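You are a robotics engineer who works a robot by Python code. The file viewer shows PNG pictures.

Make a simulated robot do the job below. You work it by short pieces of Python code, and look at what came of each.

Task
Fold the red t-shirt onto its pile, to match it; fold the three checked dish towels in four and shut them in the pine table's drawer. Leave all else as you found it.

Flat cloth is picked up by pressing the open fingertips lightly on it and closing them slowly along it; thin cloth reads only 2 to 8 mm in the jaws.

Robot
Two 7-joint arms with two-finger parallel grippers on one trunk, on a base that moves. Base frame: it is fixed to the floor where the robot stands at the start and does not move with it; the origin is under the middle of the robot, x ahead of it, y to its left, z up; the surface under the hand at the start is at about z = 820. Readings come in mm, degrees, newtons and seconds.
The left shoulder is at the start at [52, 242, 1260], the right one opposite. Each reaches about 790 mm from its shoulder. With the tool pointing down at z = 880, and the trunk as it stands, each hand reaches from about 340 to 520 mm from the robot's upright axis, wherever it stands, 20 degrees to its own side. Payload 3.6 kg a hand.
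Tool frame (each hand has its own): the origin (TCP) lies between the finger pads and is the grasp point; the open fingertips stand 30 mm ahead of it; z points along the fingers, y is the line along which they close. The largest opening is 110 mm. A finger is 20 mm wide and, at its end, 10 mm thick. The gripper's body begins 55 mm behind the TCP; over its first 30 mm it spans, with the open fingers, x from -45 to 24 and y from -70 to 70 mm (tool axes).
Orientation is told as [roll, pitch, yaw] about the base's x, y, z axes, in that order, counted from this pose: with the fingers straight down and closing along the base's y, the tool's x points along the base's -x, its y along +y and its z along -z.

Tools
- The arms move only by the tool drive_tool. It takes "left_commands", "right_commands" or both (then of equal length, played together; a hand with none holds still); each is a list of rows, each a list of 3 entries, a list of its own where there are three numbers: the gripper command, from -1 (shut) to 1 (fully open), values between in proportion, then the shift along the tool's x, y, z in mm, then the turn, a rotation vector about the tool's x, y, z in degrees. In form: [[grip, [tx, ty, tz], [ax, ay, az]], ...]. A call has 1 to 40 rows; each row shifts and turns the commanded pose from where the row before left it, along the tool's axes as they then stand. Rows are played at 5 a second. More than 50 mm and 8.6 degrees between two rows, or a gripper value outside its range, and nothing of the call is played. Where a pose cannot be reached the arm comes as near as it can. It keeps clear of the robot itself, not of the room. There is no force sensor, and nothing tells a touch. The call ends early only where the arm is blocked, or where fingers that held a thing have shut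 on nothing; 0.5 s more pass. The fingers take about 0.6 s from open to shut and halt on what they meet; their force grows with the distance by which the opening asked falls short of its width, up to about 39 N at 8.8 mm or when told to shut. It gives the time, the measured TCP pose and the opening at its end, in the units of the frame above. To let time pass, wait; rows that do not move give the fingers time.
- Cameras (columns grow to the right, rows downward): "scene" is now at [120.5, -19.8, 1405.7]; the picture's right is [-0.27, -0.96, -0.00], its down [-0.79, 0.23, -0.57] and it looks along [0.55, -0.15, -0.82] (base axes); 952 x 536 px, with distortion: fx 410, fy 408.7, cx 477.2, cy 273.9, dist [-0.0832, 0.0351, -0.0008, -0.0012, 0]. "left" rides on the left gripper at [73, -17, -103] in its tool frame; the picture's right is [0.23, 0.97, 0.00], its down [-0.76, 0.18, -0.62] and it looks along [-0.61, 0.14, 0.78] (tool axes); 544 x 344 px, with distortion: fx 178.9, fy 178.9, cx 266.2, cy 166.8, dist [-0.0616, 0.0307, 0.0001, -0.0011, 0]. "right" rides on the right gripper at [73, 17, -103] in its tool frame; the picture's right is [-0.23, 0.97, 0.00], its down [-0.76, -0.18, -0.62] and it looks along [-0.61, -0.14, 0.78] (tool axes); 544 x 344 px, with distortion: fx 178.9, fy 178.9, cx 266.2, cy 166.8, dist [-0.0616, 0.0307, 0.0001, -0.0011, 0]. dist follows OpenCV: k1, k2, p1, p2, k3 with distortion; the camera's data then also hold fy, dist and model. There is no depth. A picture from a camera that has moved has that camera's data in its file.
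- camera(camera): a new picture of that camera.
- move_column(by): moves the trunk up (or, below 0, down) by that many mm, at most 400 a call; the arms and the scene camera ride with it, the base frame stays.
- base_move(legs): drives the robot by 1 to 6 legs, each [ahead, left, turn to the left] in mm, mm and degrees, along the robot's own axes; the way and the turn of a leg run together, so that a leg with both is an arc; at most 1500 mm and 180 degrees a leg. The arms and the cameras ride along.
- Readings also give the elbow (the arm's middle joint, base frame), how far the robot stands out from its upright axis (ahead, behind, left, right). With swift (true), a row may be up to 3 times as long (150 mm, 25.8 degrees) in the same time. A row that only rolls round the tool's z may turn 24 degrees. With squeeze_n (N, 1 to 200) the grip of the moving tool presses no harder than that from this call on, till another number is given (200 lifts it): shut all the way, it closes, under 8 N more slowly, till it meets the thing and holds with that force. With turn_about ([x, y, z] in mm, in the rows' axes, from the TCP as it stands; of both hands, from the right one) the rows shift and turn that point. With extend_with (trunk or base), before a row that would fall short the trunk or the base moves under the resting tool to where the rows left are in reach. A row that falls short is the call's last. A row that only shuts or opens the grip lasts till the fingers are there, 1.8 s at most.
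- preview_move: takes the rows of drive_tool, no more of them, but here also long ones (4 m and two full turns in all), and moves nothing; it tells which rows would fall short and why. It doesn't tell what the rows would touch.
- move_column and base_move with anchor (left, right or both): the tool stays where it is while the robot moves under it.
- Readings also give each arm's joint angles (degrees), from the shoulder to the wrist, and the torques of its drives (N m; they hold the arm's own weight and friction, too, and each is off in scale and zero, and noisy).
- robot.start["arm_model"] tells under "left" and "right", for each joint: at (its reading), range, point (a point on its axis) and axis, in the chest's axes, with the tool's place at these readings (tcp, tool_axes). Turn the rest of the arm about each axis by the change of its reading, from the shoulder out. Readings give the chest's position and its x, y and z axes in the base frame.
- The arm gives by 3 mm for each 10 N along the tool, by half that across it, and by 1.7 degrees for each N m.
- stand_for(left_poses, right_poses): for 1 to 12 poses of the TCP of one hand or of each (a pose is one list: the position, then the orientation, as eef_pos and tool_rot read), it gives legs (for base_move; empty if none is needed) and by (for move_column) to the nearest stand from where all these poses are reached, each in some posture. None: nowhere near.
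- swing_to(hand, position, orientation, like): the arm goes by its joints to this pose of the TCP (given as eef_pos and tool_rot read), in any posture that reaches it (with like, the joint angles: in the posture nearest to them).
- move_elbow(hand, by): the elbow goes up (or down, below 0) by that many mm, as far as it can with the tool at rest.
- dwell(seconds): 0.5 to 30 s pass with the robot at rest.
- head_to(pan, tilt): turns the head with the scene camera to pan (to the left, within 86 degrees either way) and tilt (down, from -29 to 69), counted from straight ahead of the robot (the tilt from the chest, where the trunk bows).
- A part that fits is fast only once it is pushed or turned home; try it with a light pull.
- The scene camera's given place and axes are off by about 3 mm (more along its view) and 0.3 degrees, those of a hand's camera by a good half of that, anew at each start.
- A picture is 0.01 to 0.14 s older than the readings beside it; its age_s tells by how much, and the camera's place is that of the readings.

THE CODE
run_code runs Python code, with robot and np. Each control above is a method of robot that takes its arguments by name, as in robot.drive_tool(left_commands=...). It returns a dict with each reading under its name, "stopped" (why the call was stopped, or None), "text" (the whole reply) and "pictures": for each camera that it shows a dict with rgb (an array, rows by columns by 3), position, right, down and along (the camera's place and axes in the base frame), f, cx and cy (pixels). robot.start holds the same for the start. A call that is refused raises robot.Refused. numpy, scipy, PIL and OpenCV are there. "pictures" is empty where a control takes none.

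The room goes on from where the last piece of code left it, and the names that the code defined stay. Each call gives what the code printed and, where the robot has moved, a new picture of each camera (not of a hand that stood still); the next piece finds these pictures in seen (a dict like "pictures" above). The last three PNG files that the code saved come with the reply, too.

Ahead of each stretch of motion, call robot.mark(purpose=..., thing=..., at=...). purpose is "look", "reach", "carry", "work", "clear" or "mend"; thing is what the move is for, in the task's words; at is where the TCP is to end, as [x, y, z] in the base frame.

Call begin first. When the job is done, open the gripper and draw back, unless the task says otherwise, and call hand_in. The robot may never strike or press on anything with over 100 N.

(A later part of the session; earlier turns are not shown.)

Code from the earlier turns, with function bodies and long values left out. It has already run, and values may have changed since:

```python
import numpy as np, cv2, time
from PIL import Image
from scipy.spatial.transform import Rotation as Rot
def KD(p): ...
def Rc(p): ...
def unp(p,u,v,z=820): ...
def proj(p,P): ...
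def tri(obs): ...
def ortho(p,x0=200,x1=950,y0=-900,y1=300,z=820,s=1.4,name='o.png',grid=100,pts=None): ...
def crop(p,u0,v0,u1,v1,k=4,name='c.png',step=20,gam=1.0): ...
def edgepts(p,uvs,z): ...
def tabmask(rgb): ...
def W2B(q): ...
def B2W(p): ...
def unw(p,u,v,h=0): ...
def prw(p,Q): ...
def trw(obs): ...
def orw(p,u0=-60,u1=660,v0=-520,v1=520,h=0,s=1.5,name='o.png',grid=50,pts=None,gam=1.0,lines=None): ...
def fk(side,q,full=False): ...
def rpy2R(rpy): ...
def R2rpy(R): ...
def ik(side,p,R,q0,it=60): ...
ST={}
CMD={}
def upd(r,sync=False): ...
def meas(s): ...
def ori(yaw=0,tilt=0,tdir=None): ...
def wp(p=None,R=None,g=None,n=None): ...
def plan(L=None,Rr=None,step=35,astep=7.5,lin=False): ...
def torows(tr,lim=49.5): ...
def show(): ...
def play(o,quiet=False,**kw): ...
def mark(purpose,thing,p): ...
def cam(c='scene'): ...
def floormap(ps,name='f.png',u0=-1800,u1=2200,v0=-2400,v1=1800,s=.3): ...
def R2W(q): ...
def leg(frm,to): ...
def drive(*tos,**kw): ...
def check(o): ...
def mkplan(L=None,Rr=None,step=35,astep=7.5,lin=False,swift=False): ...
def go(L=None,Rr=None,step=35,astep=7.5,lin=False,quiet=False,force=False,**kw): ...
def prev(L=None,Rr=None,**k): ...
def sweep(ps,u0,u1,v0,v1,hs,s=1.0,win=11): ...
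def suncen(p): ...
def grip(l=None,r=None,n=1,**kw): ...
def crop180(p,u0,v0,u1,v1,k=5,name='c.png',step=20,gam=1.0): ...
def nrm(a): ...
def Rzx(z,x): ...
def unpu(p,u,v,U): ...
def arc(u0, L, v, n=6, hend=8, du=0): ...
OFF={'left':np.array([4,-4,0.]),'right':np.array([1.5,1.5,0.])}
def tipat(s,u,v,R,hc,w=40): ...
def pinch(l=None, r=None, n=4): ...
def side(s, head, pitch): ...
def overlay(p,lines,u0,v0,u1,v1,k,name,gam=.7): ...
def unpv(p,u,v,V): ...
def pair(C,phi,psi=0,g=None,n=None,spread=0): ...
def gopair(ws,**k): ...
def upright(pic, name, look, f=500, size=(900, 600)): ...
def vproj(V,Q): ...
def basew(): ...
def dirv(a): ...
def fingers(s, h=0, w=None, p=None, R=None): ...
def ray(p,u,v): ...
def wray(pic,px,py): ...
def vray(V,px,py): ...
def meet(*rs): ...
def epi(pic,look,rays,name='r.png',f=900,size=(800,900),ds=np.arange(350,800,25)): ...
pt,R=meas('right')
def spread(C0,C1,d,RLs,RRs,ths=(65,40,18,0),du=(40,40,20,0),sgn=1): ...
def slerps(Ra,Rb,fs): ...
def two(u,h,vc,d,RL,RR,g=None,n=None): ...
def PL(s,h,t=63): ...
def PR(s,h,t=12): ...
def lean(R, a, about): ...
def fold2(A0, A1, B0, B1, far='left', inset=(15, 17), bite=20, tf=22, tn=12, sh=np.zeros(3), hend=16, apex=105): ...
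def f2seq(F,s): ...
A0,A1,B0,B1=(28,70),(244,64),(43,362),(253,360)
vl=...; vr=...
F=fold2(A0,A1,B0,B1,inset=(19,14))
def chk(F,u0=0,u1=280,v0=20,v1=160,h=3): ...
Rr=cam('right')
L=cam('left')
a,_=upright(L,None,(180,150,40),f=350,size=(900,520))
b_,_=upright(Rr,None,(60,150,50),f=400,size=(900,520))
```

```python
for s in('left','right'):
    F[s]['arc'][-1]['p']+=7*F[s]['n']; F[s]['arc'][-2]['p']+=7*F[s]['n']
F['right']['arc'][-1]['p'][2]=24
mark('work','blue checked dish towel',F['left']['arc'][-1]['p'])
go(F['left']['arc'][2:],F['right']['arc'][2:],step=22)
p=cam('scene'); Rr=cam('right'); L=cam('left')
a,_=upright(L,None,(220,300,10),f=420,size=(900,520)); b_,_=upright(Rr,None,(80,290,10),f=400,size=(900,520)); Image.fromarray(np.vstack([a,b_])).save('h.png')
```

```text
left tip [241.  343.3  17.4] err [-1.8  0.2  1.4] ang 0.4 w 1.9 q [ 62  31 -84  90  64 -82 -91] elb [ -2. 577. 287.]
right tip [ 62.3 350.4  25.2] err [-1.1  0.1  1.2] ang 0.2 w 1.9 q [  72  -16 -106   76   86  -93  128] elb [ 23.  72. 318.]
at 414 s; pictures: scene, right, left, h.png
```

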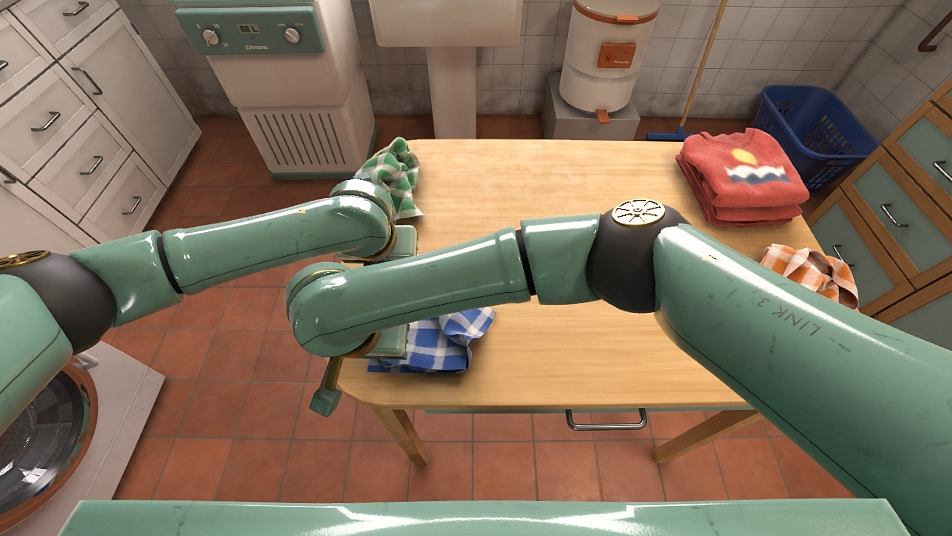

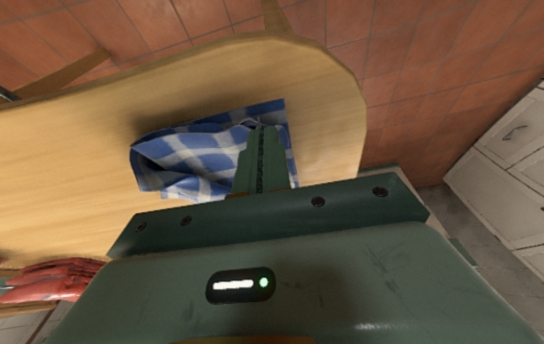

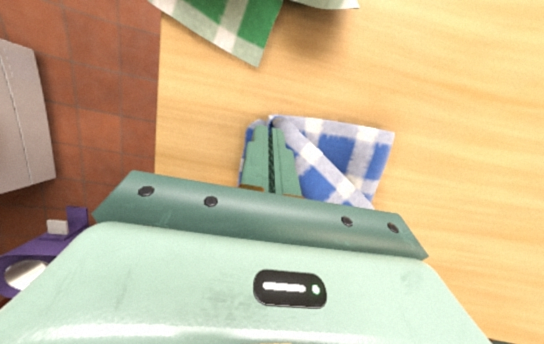

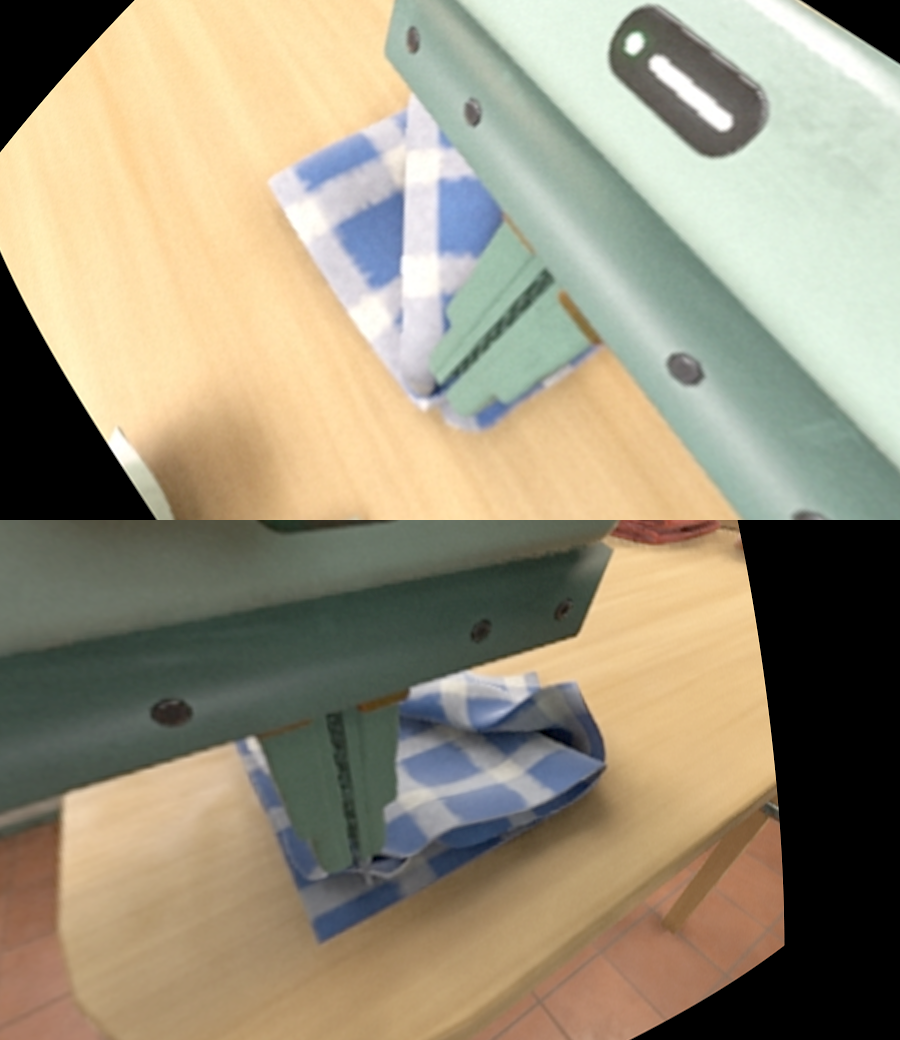

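```python
c=CMD['right']['p']
mark('clear','blue checked dish towel',(70,110,120))
go(None,[wp(c+[0,3,-6]),wp(c+[0,8,-5],g=24,n=2),wp(c+[0,12,35],g=28),wp((45,250,115),ori(25,10,20),g=40),wp((65,90,110),ori(70,28,60),g=44)],step=38)
p=cam('scene'); Rr=cam('right')
crop(p,350,240,560,390,5,'c.png',gam=.8); V=epi(Rr,(130,200,20),[],f=800,size=(1000,700))
```

```text
left tip [241.4 343.2  17.3] err [-1.5  0.1  1.3] ang 0.4 w 1.9 q [ 62  31 -84  90  64 -82 -91] elb [ -2. 576. 288.]
right tip [ 64.3  90.1 111.1] err [-0.7  0.1  1.1] ang 0.1 w 43.2 q [ 74  54 -97 134  69 -66  35] elb [ -51. -276.  361.]
at 418 s; pictures: scene, right, c.png, r.png
```

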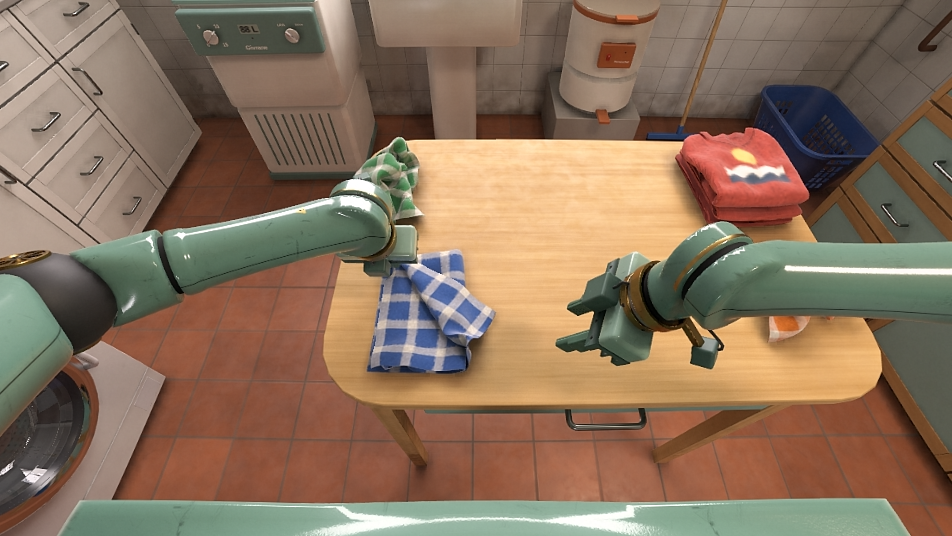

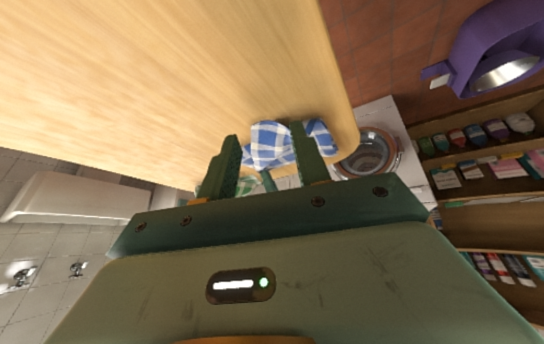

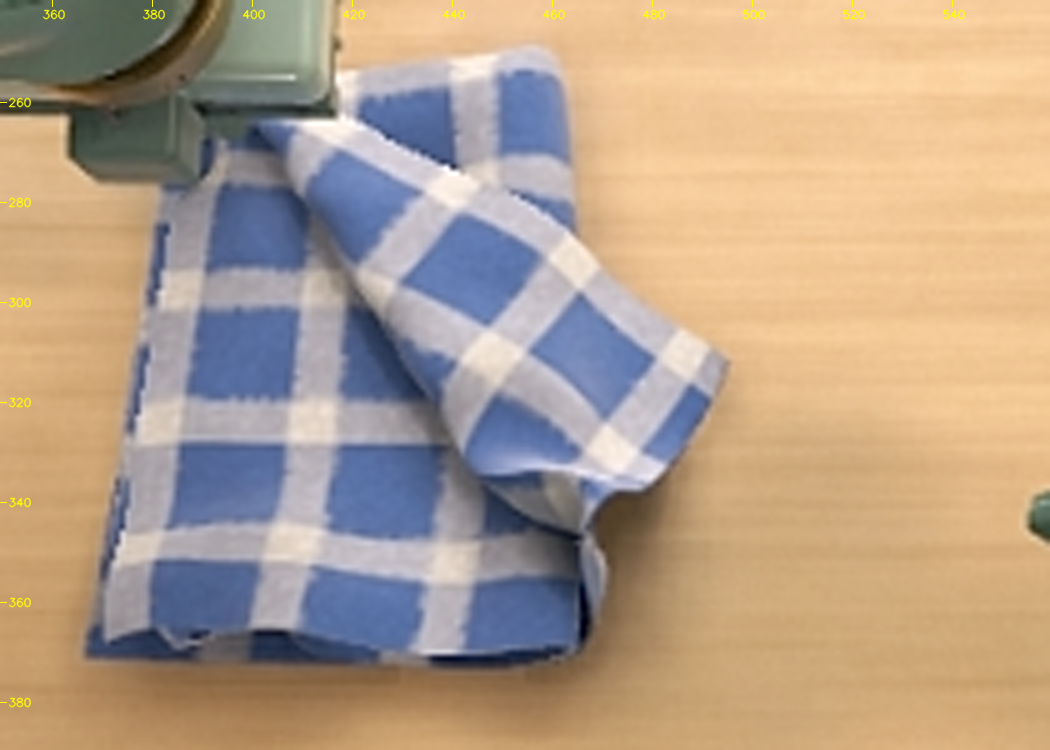

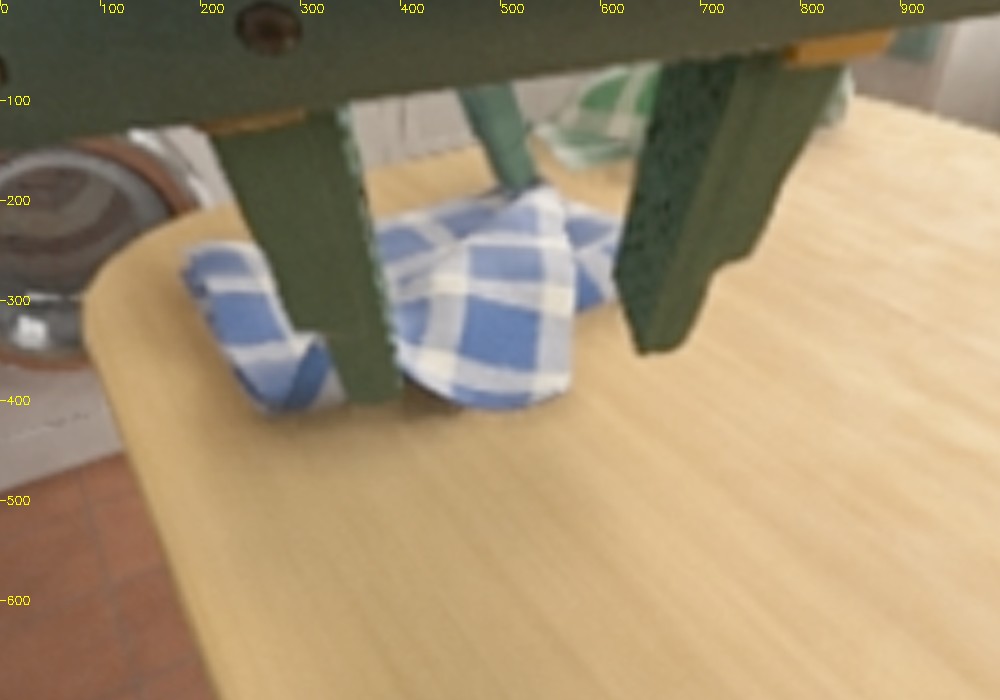

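```python
print(meet(wray(p,495.3,311.5),vray(V,570,392)),meet(wray(p,487,310),vray(V,550,380)),meet(wray(p,472,329.5),vray(V,445,372)),meet(wray(p,464,292),vray(V,556,297)))
orw(p,0,300,120,400,h=10,s=3,name='o.png',grid=20)
```

```text
(array([142.7, 171.3,  12.8]), array([0.5, 0.5])) (array([144.7, 184.7,  10.5]), array([1.3, 1.3])) (array([110.3, 208.2,  12.2]), array([0.5, 0.5])) (array([172.4, 221.5,  20.9]), array([1.1, 1.1]))
at 418 s; pictures: o.png
```

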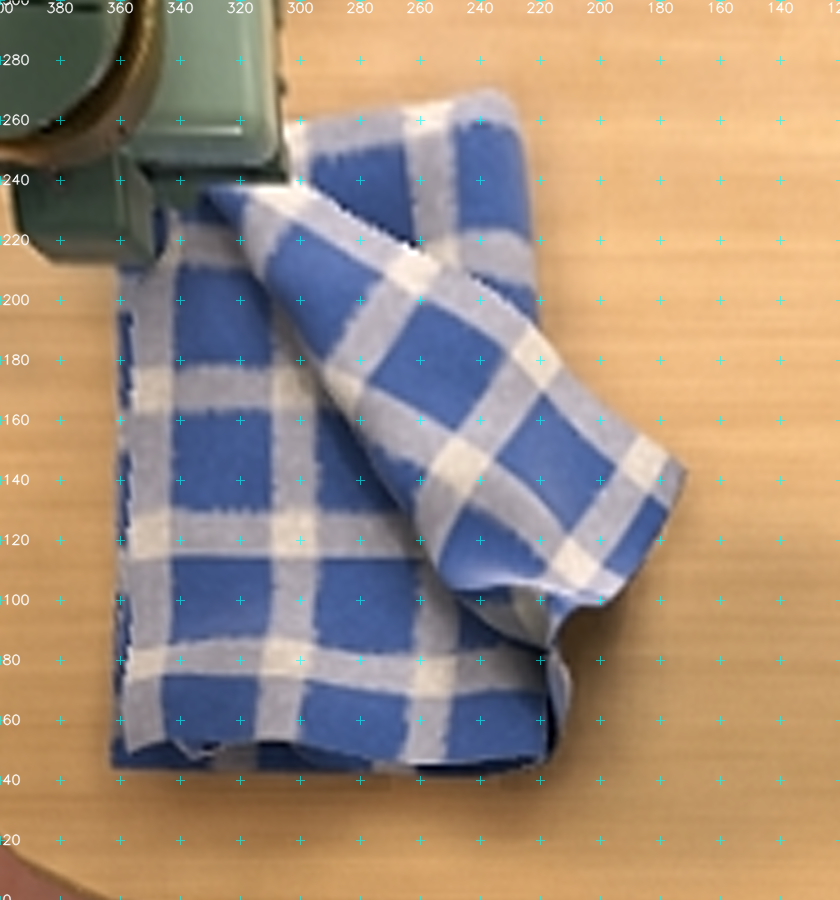

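```python
K=np.array([142.7,171.3,0]); dd=dirv(100); RR=ori(10,38,100); c=K+26*dd+[0,0,19]+OFF['right']
arc=[wp((130,217,68),ori(18,28,105)),wp((107,256,92),ori(28,14,115)),wp((81,303,68),ori(38,2,125)),wp((62,338,30),ori(45,-8,135))]
prev(None,[wp(c-45*dd+[0,0,22],RR,g=36),wp(c-24*dd),wp(c)]+arc)
mark('mend','blue checked dish towel',c)
go(None,[wp(c-48*dd+[0,0,24],RR,g=36),wp(c-24*dd)],step=35,quiet=True)
go(None,[wp(c,n=3),wp(c+[0,0,1],g=0,n=4)],step=12)
p=cam('scene'); Rr=cam('right'); crop180(Rr,190,60,350,200,6,'r.png',gam=.8)
```

```text
22 rows: right hand would fall short: row 19, 20, 21, 22 (row 19: the arm would meet the other arm; short by 4.0 mm and 1.0 degrees; another posture of the arm reaches the last pose; with extend_with the robot looks for a place from which the rows are in reach)
left tip [241.4 343.1  17.4] err [-1.5 -0.   1.4] ang 0.4 w 1.9 q [ 62  31 -84  90  64 -82 -91] elb [ -2. 576. 288.]
right tip [138.6 198.   21. ] err [-1.1 -0.4  1. ] ang 0.1 w 0.0 q [ 67  28 -95  84 112 -51  47] elb [  12. -160.  301.]
at 423 s; pictures: scene, right, r.png
```

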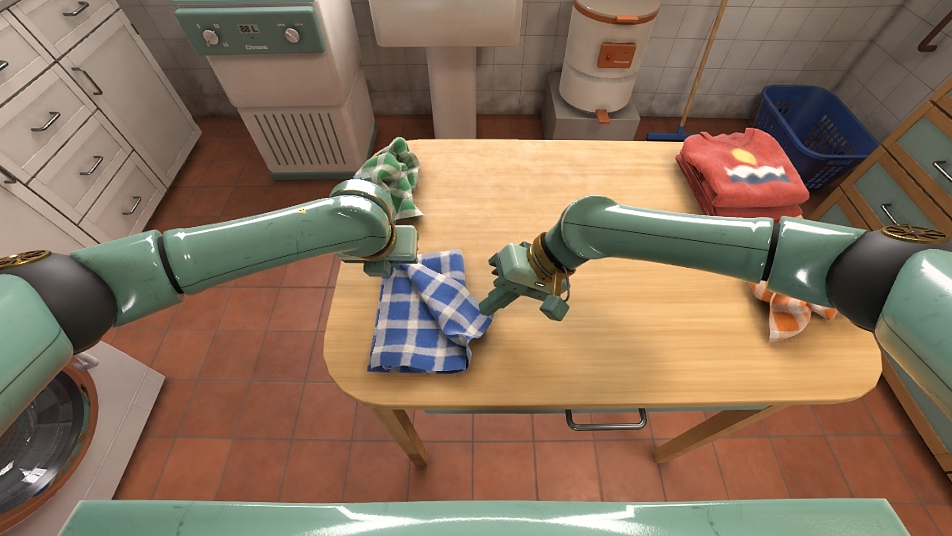

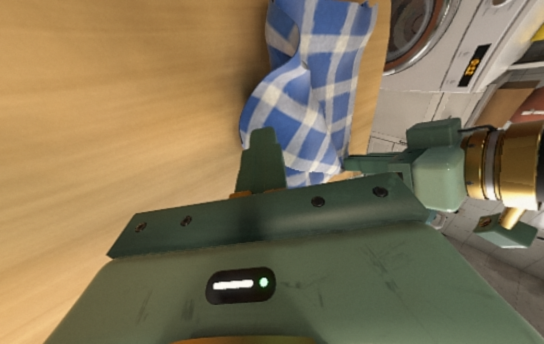

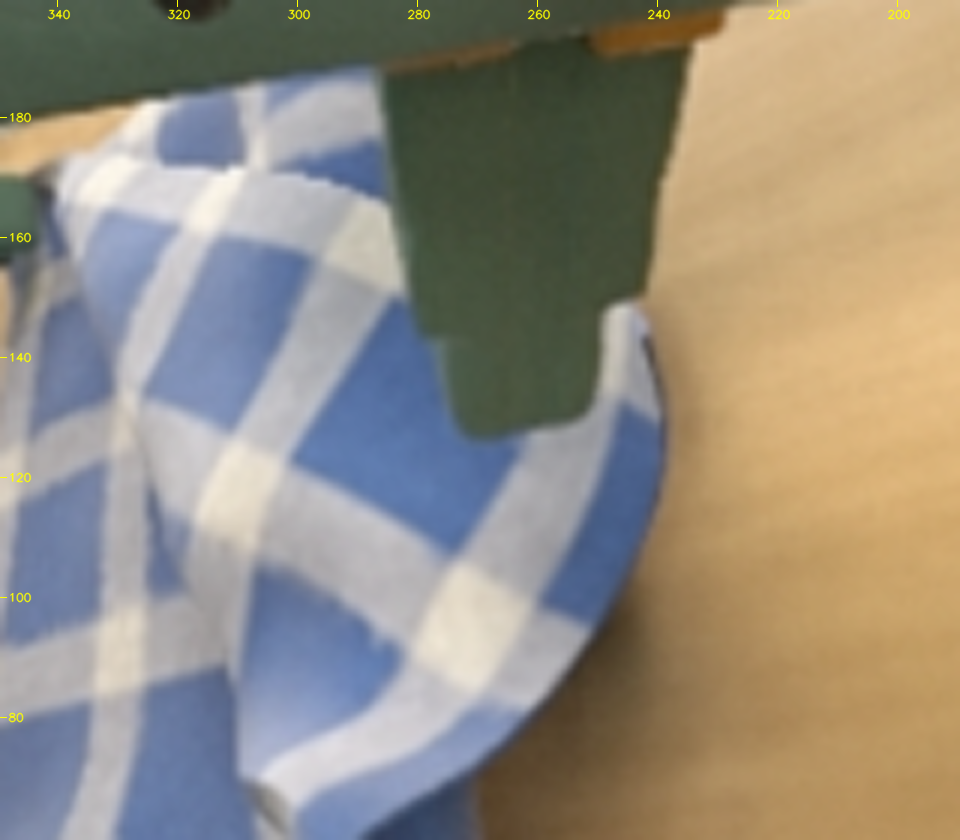

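```python
RR=ori(10,4,100)
mark('mend','blue checked dish towel',(140,185,2))
go(None,[wp((140,188,34),ori(10,22,100),g=20),wp((141,184,44),RR,g=38)],step=25)
p=cam('scene'); Rr=cam('right')
pt,R=meas('right'); orw(Rr,70,210,130,270,h=6,s=5,name='r.png',grid=20,lines=fingers('right',p=pt*[1,1,0]))
orw(p,70,210,130,270,h=6,s=5,name='o.png',grid=20)
```

```text
left tip [241.1 342.9  17.1] err [-1.8 -0.3  1.1] ang 0.4 w 1.9 q [ 62  31 -84  90  64 -82 -91] elb [ -2. 576. 288.]
right tip [139.8 182.7  45.1] err [-1.2 -1.3  1.1] ang 0.4 w 38.0 q [  87   13 -112   89  104  -74   89] elb [ 63. -83. 385.]
Traceback (most recent call last):
  File "code139", line 5, in <module>
    pt,R=meas('right'); orw(Rr,70,210,130,270,h=6,s=5,name='r.png',grid=20,lines=fingers('right',p=pt*[1,1,0]))
                                                                                 ~~~~~~~^^^^^^^^^^^^^^^^^^^^^^
  File "code101", line 7, in fingers
    c=[p+R[:,0]*a+R[:,1]*sg*b for a,b in((-10,w/2),(10,w/2),(10,w/2+10),(-10,w/2+10))]
         ~^^^^^
TypeError: 'NoneType' object is not subscriptable
at 425 s; pictures: scene, right
```

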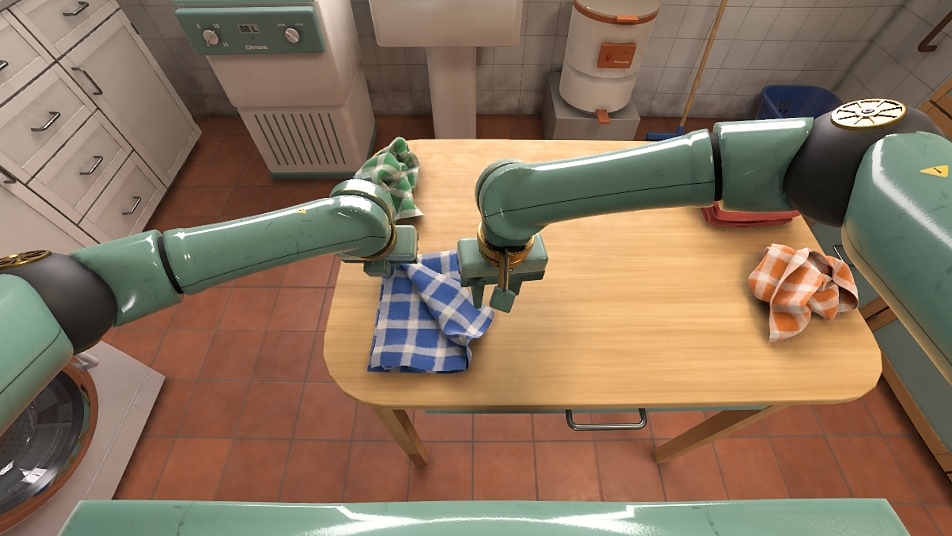

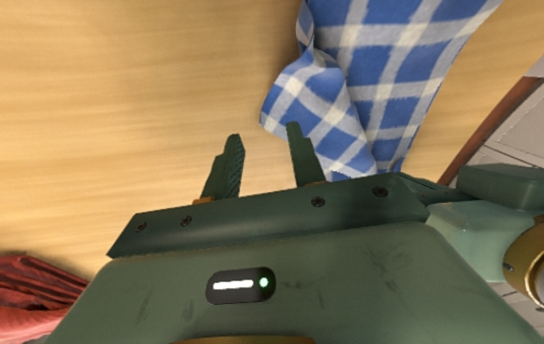

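```python
pt,R=meas('right'); orw(Rr,70,210,130,270,h=6,s=5,name='r.png',grid=20,lines=fingers('right',p=pt*[1,1,0],R=R))
print(trw([(p,493.5,311),(Rr,259.5,122)]))
```

```text
(array([113.1, 177.2,  68.2]), array([0.8, 0.8]))
at 425 s; pictures: r.png
```

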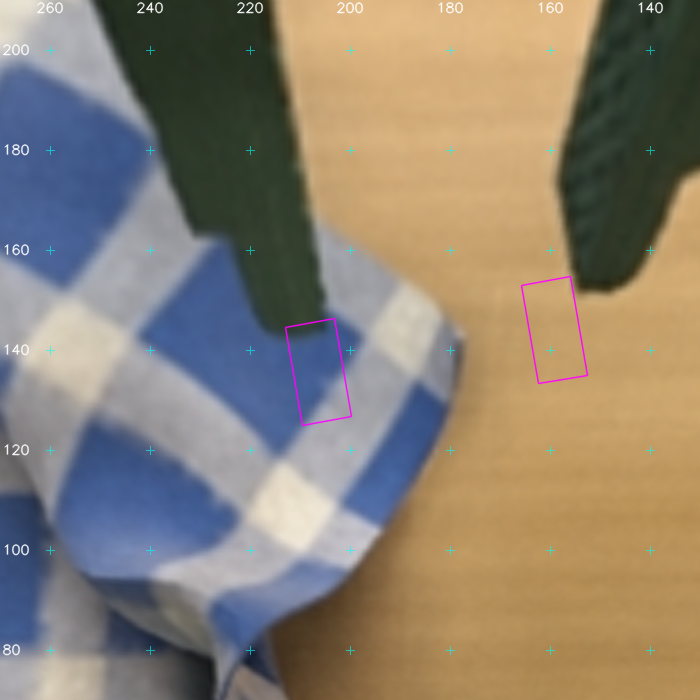

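```python
c=np.array([141.5,190.5,3.0])
go(None,[wp(c+[0,0,18],ori(10,3,100),n=1),wp(c)],step=14,quiet=True)
pinch(r=6,n=6)
go(None,[wp((136,208,45),ori(12,4,100))],step=20)
p=cam('scene'); Rr=cam('right'); crop180(Rr,190,60,350,200,6,'r.png',gam=.8)
```

```text
widths 1.9 1.3
left tip [241.  343.4  17. ] err [-1.8  0.2  1. ] ang 0.4 w 1.9 q [ 62  31 -84  90  64 -82 -91] elb [ -1. 576. 287.]
right tip [134.8 207.6  46.1] err [-1.2 -0.4  1.1] ang 0.3 w 1.3 q [  87    8 -112   86  105  -74   89] elb [ 65. -61. 385.]
at 428 s; pictures: scene, right, r.png
```

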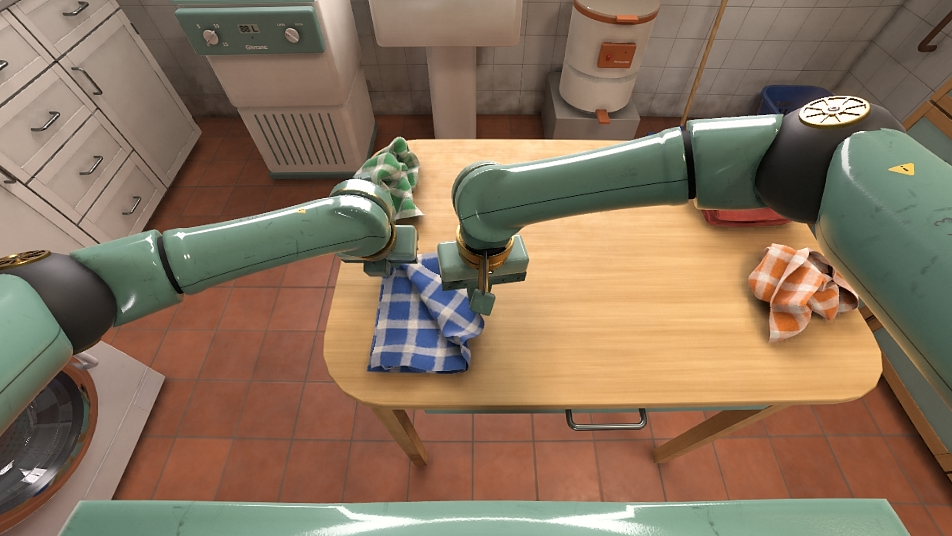

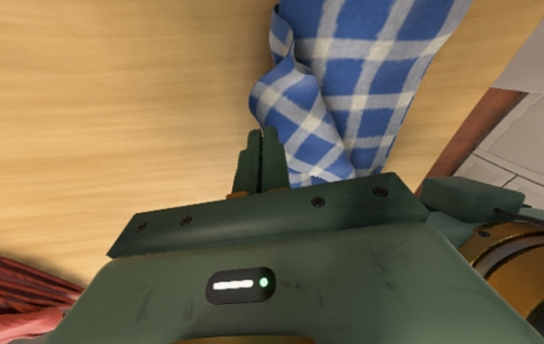

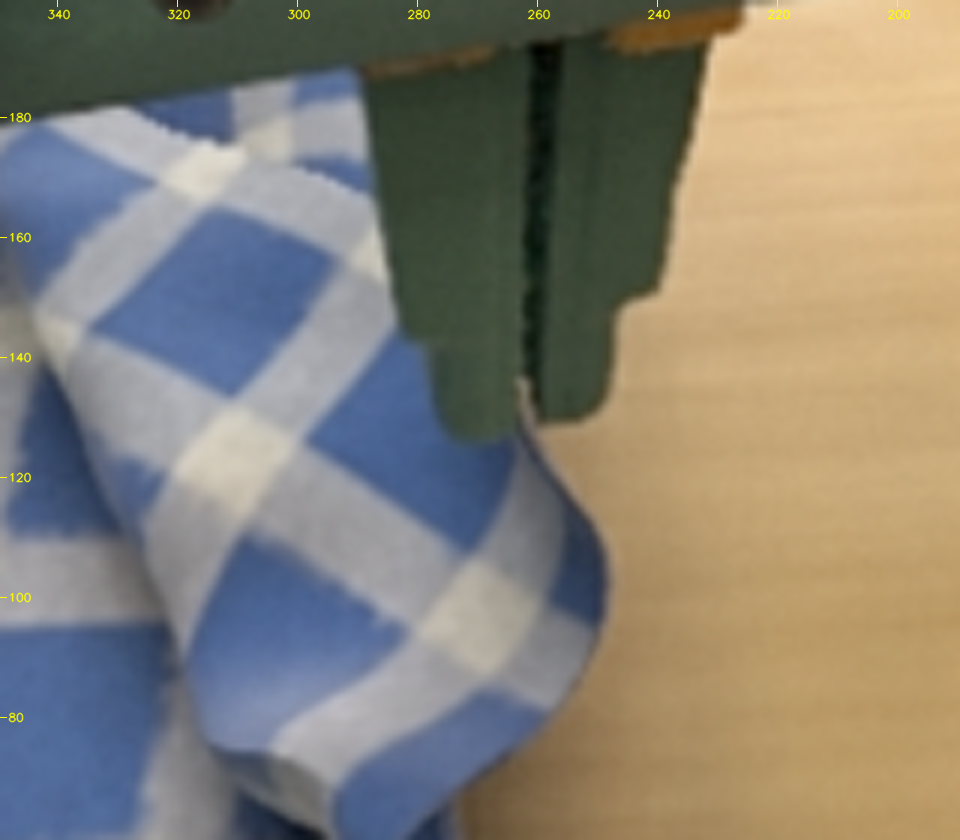

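```python
arc=[wp((126,226,72),ori(12,6,40)),wp((106,260,90),ori(14,10,15)),wp((82,304,68),ori(16,12,5)),wp((63,340,30),ori(18,12,0))]
print([round(np.linalg.norm(a['p']-CMD['left']['p'])) for a in arc])
mark('mend','blue checked dish towel',arc[-1]['p'])
go(None,arc,step=20)
p=cam('scene'); Rr=cam('right'); L=cam('left')
a,_=upright(L,None,(220,300,10),f=420,size=(900,520)); b_,_=upright(Rr,None,(80,290,10),f=400,size=(900,520)); Image.fromarray(np.vstack([a,b_])).save('h.png')
```

```text
[175, 176, 174, 180]
left tip [241.6 343.1  17.4] err [-1.3  0.   1.4] ang 0.4 w 1.9 q [ 62  31 -84  90  64 -82 -91] elb [ -1. 576. 288.]
right tip [ 61.5 339.7  30.4] err [-1.5 -0.3  0.4] ang 0.2 w 1.2 q [  82  -17 -115   80   92  -84  112] elb [ 38.  75. 360.]
at 431 s; pictures: scene, right, h.png
```

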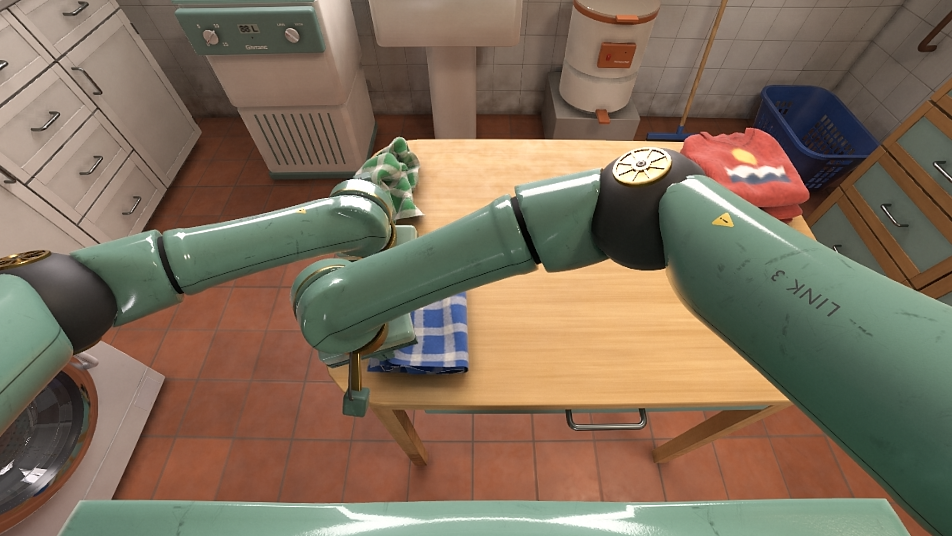

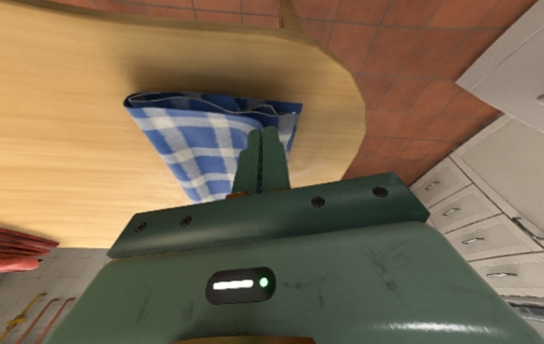

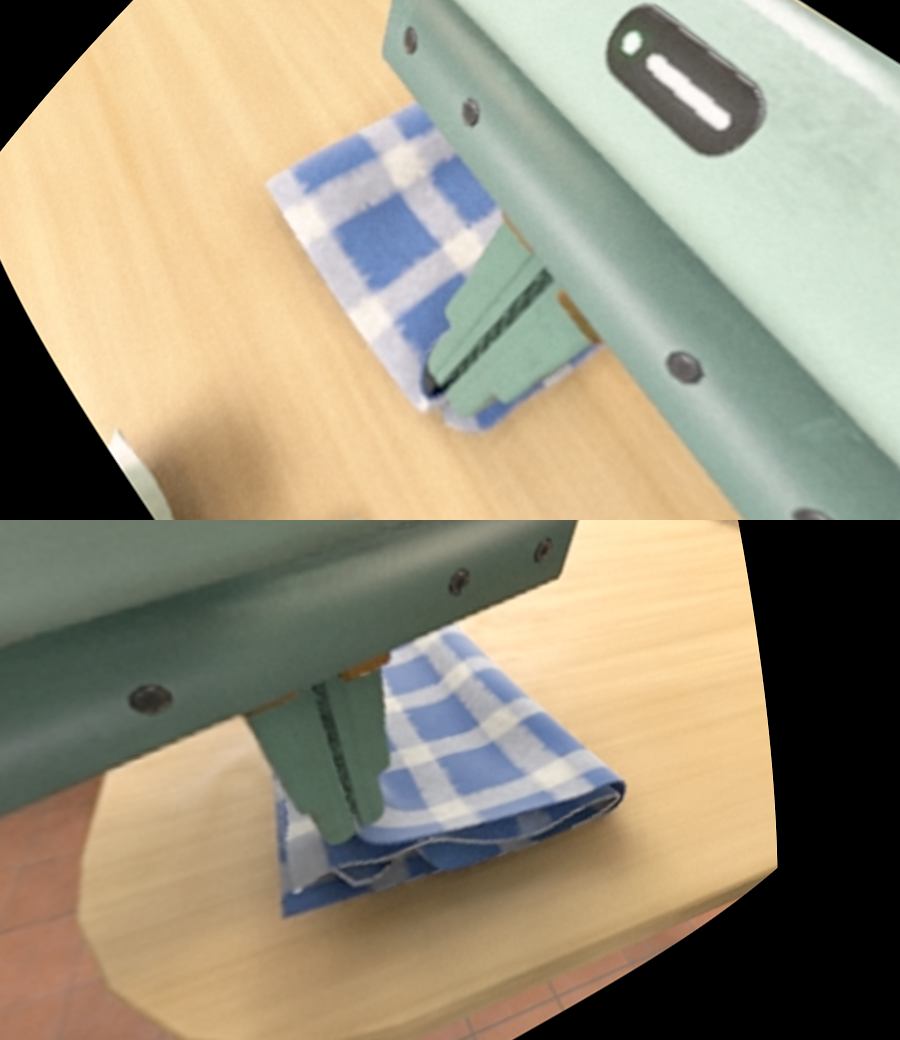

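```python
a=CMD['left']['p']; c=CMD['right']['p']
mark('clear','blue checked dish towel',(110,200,150))
go([wp(a+[0,1,0]),wp(a+[0,7,1],g=24,n=2),wp(a+[0,12,40],g=28),wp((215,400,110),ori(-160,22,-10)),wp((150,470,150),ori(-115,25,-30),g=45)],
   [wp(c+[-2,2,-6]),wp(c+[-3,9,-5],g=24,n=2),wp(c+[-4,14,35],g=28),wp((55,220,120),ori(25,10,20),g=40),wp((100,-20,140),ori(50,18,30),g=44)],step=40)
p=cam('scene'); orw(p,0,320,150,420,h=10,s=3,name='o.png',grid=20)
```

```text
left tip [148.8 469.8 150.3] err [-1.2 -0.2  0.3] ang 0.3 w 45.4 q [ 60  71 -69 125  85 -75 -38] elb [-129.  728.  375.]
right tip [ 99.  -20.5 140.8] err [-1.  -0.5  0.8] ang 0.1 w 43.5 q [  95   63 -110  132   83  -73   46] elb [ -79. -308.  429.]
at 435 s; pictures: scene, right, left, o.png
```

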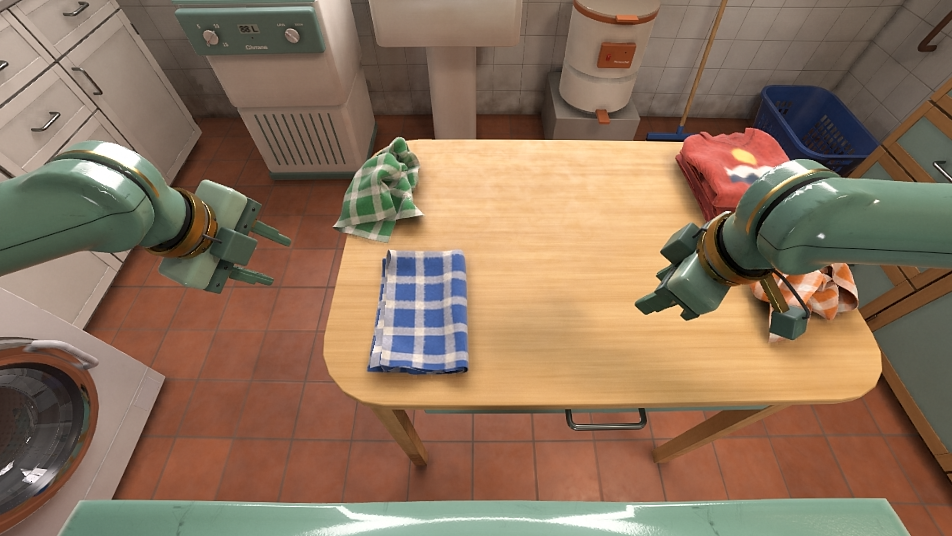

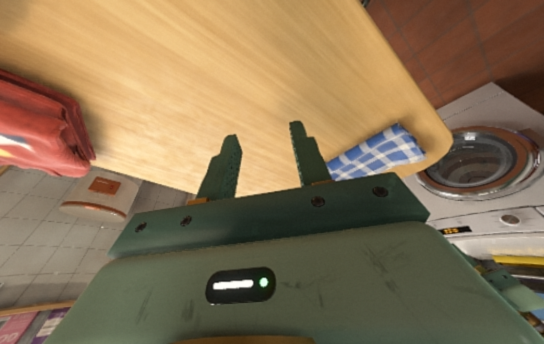

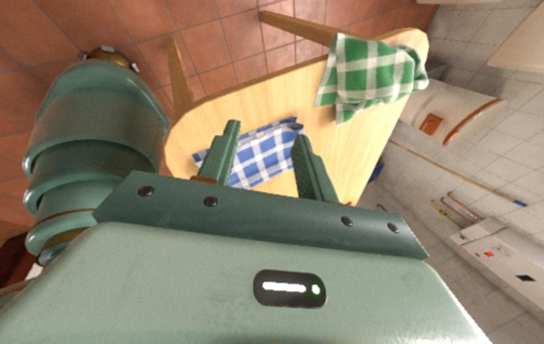

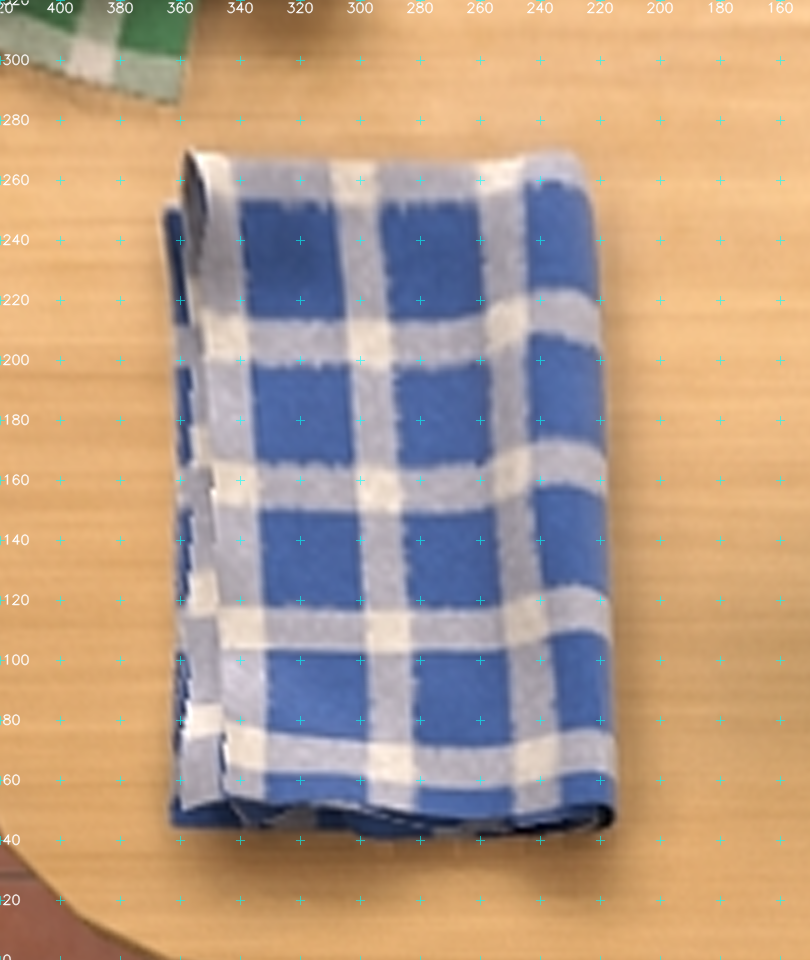

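```python
L=cam('left'); PG=p
orw(p,230,420,270,480,h=1,s=4,name='o.png',grid=20); orw(L,230,420,270,480,h=1,s=4,name='l.png',grid=20)
```

```text
at 435 s; pictures: o.png, l.png
```

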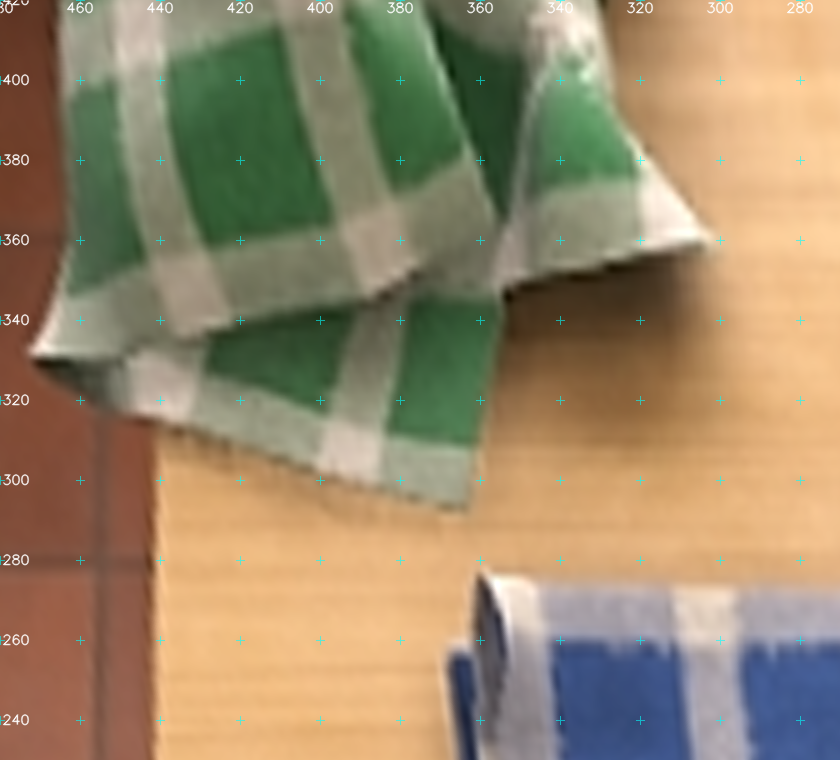

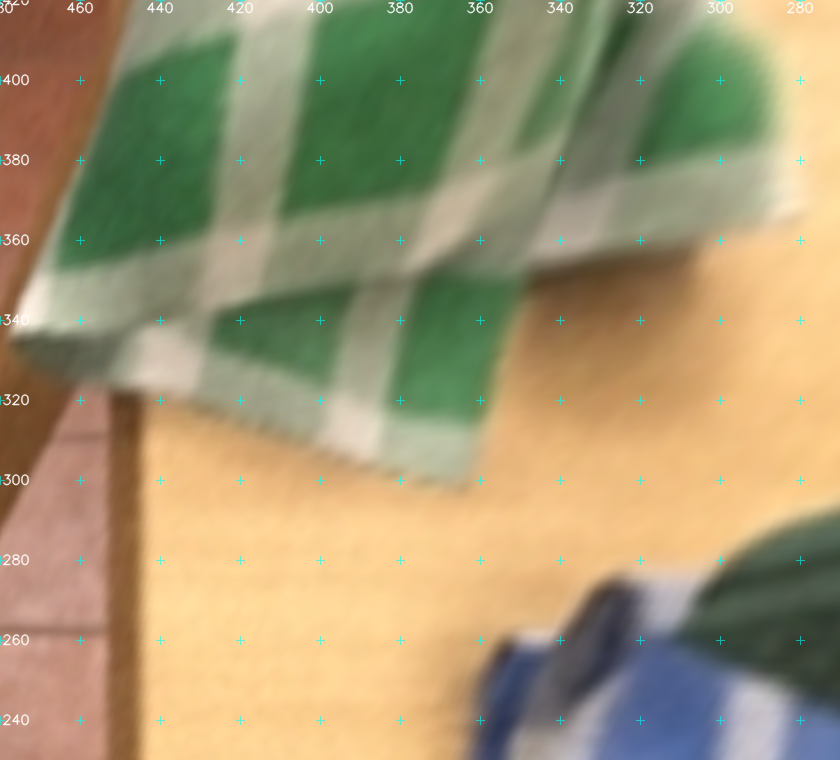

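```python
def pinchpose(s,c,yaw,tilt,tdir,inner,hc=-0.5,w=36,ln=2.2):
    # c: tip centre (u,v); inner: heading of the finger that stands on the cloth
    R=lean(ori(yaw,tilt,tdir),ln,dirv(inner-90)); low=10*abs(R[2,0])+(w/2+10)*abs(R[2,1])
    return np.array([c[0],c[1],hc+low])+OFF[s],R
K=np.array([293,363,0.]); c=K+12*dirv(73)+15*dirv(-13)
tL,RL=pinchpose('left',c,-17,17,-17,73); print(tL)
mark('reach','green checked dish towel',tL)
go([wp((225,430,115),ori(-65,22,-25),g=38),wp(tL-42*RL[:,2],RL,g=36)],None,step=40)
L=cam('left'); p=cam('scene'); pt,R=meas('left')
orw(L,240,380,310,450,h=1,s=5,name='l.png',grid=20,lines=fingers('left',p=pt+42*R[:,2],R=R))
```

```text
[315.1 367.1   3.5]
left tip [301.5 368.8  44.6] err [-1.4 -0.4  1. ] ang 0.3 w 36.4 q [ 63  26 -70  73  76 -85  52] elb [ 11. 556. 292.]
right tip [ 98.5 -20.6 141.3] err [-1.5 -0.6  1.3] ang 0.1 w 43.5 q [  95   63 -110  133   83  -74   46] elb [ -78. -307.  430.]
at 438 s; pictures: scene, left, l.png
```

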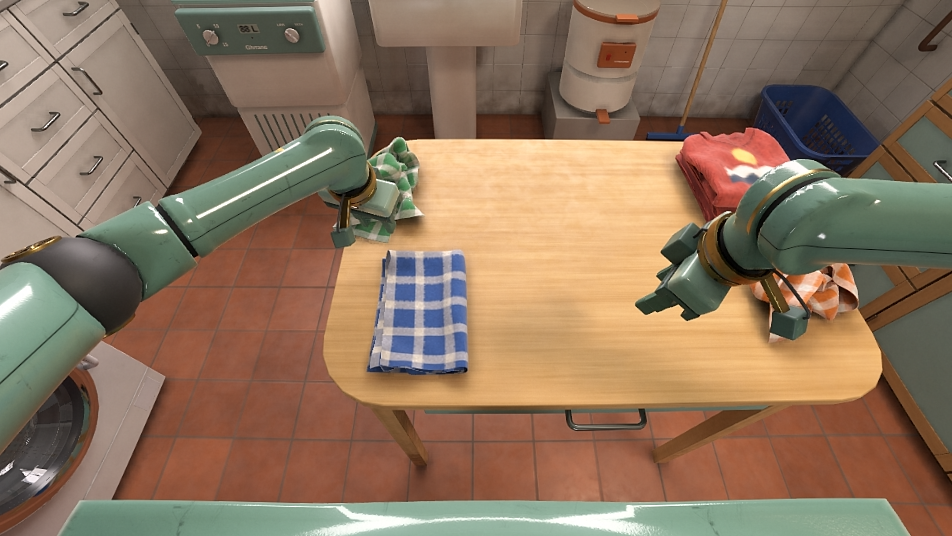

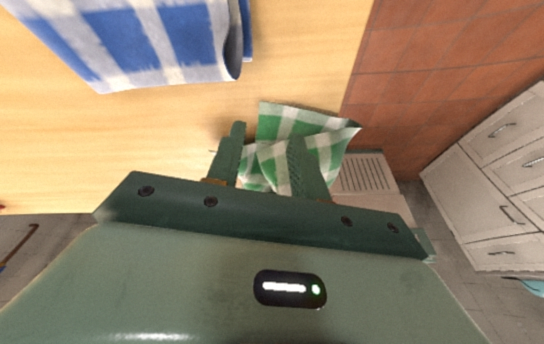

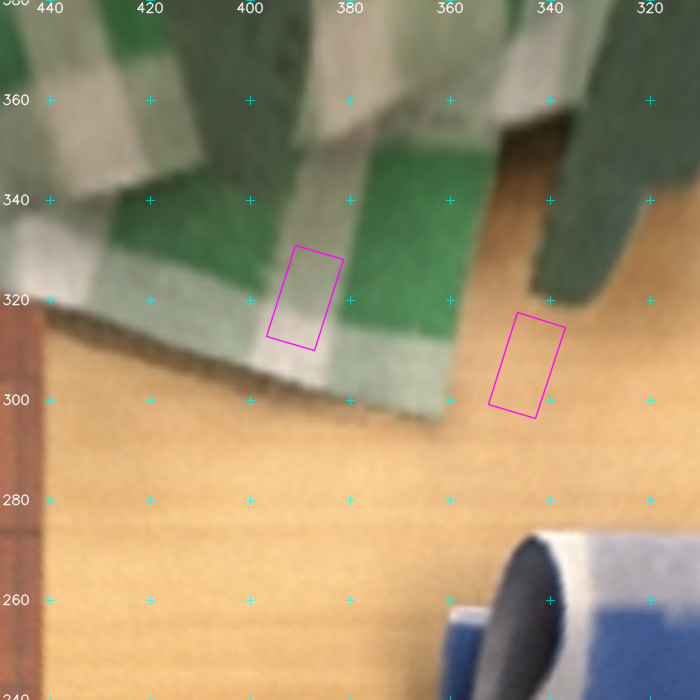

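```python
tL=tL+[-1,4,0]
go([wp(tL-14*RL[:,2]),wp(tL)],None,step=16)
pinch(l=6,n=6)
mark('carry','green checked dish towel',tL+[-20,0,60])
go([wp(CMD['left']['p']+[-18,2,50])],None,step=25)
L=cam('left'); p=cam('scene'); crop180(L,190,60,350,200,6,'l.png')
```

```text
left tip [312.  371.    4.4] err [-2.1 -0.1  0.9] ang 0.2 w 36.4 q [ 61  22 -70  63  72 -77  45] elb [ 11. 535. 279.]
right tip [ 98.3 -20.5 141.7] err [-1.7 -0.5  1.7] ang 0.1 w 43.5 q [  95   63 -110  133   83  -74   46] elb [ -78. -307.  430.]
widths 2.1 43.5
left tip [296.3 379.   54.1] err [-1.6  0.2  0.6] ang 0.3 w 2.1 q [ 64  29 -71  76  78 -86  53] elb [  7. 569. 297.]
right tip [ 98.3 -20.5 141.7] err [-1.7 -0.5  1.7] ang 0.1 w 43.5 q [  95   63 -110  133   83  -74   46] elb [ -78. -307.  430.]
at 442 s; pictures: scene, left, l.png
```

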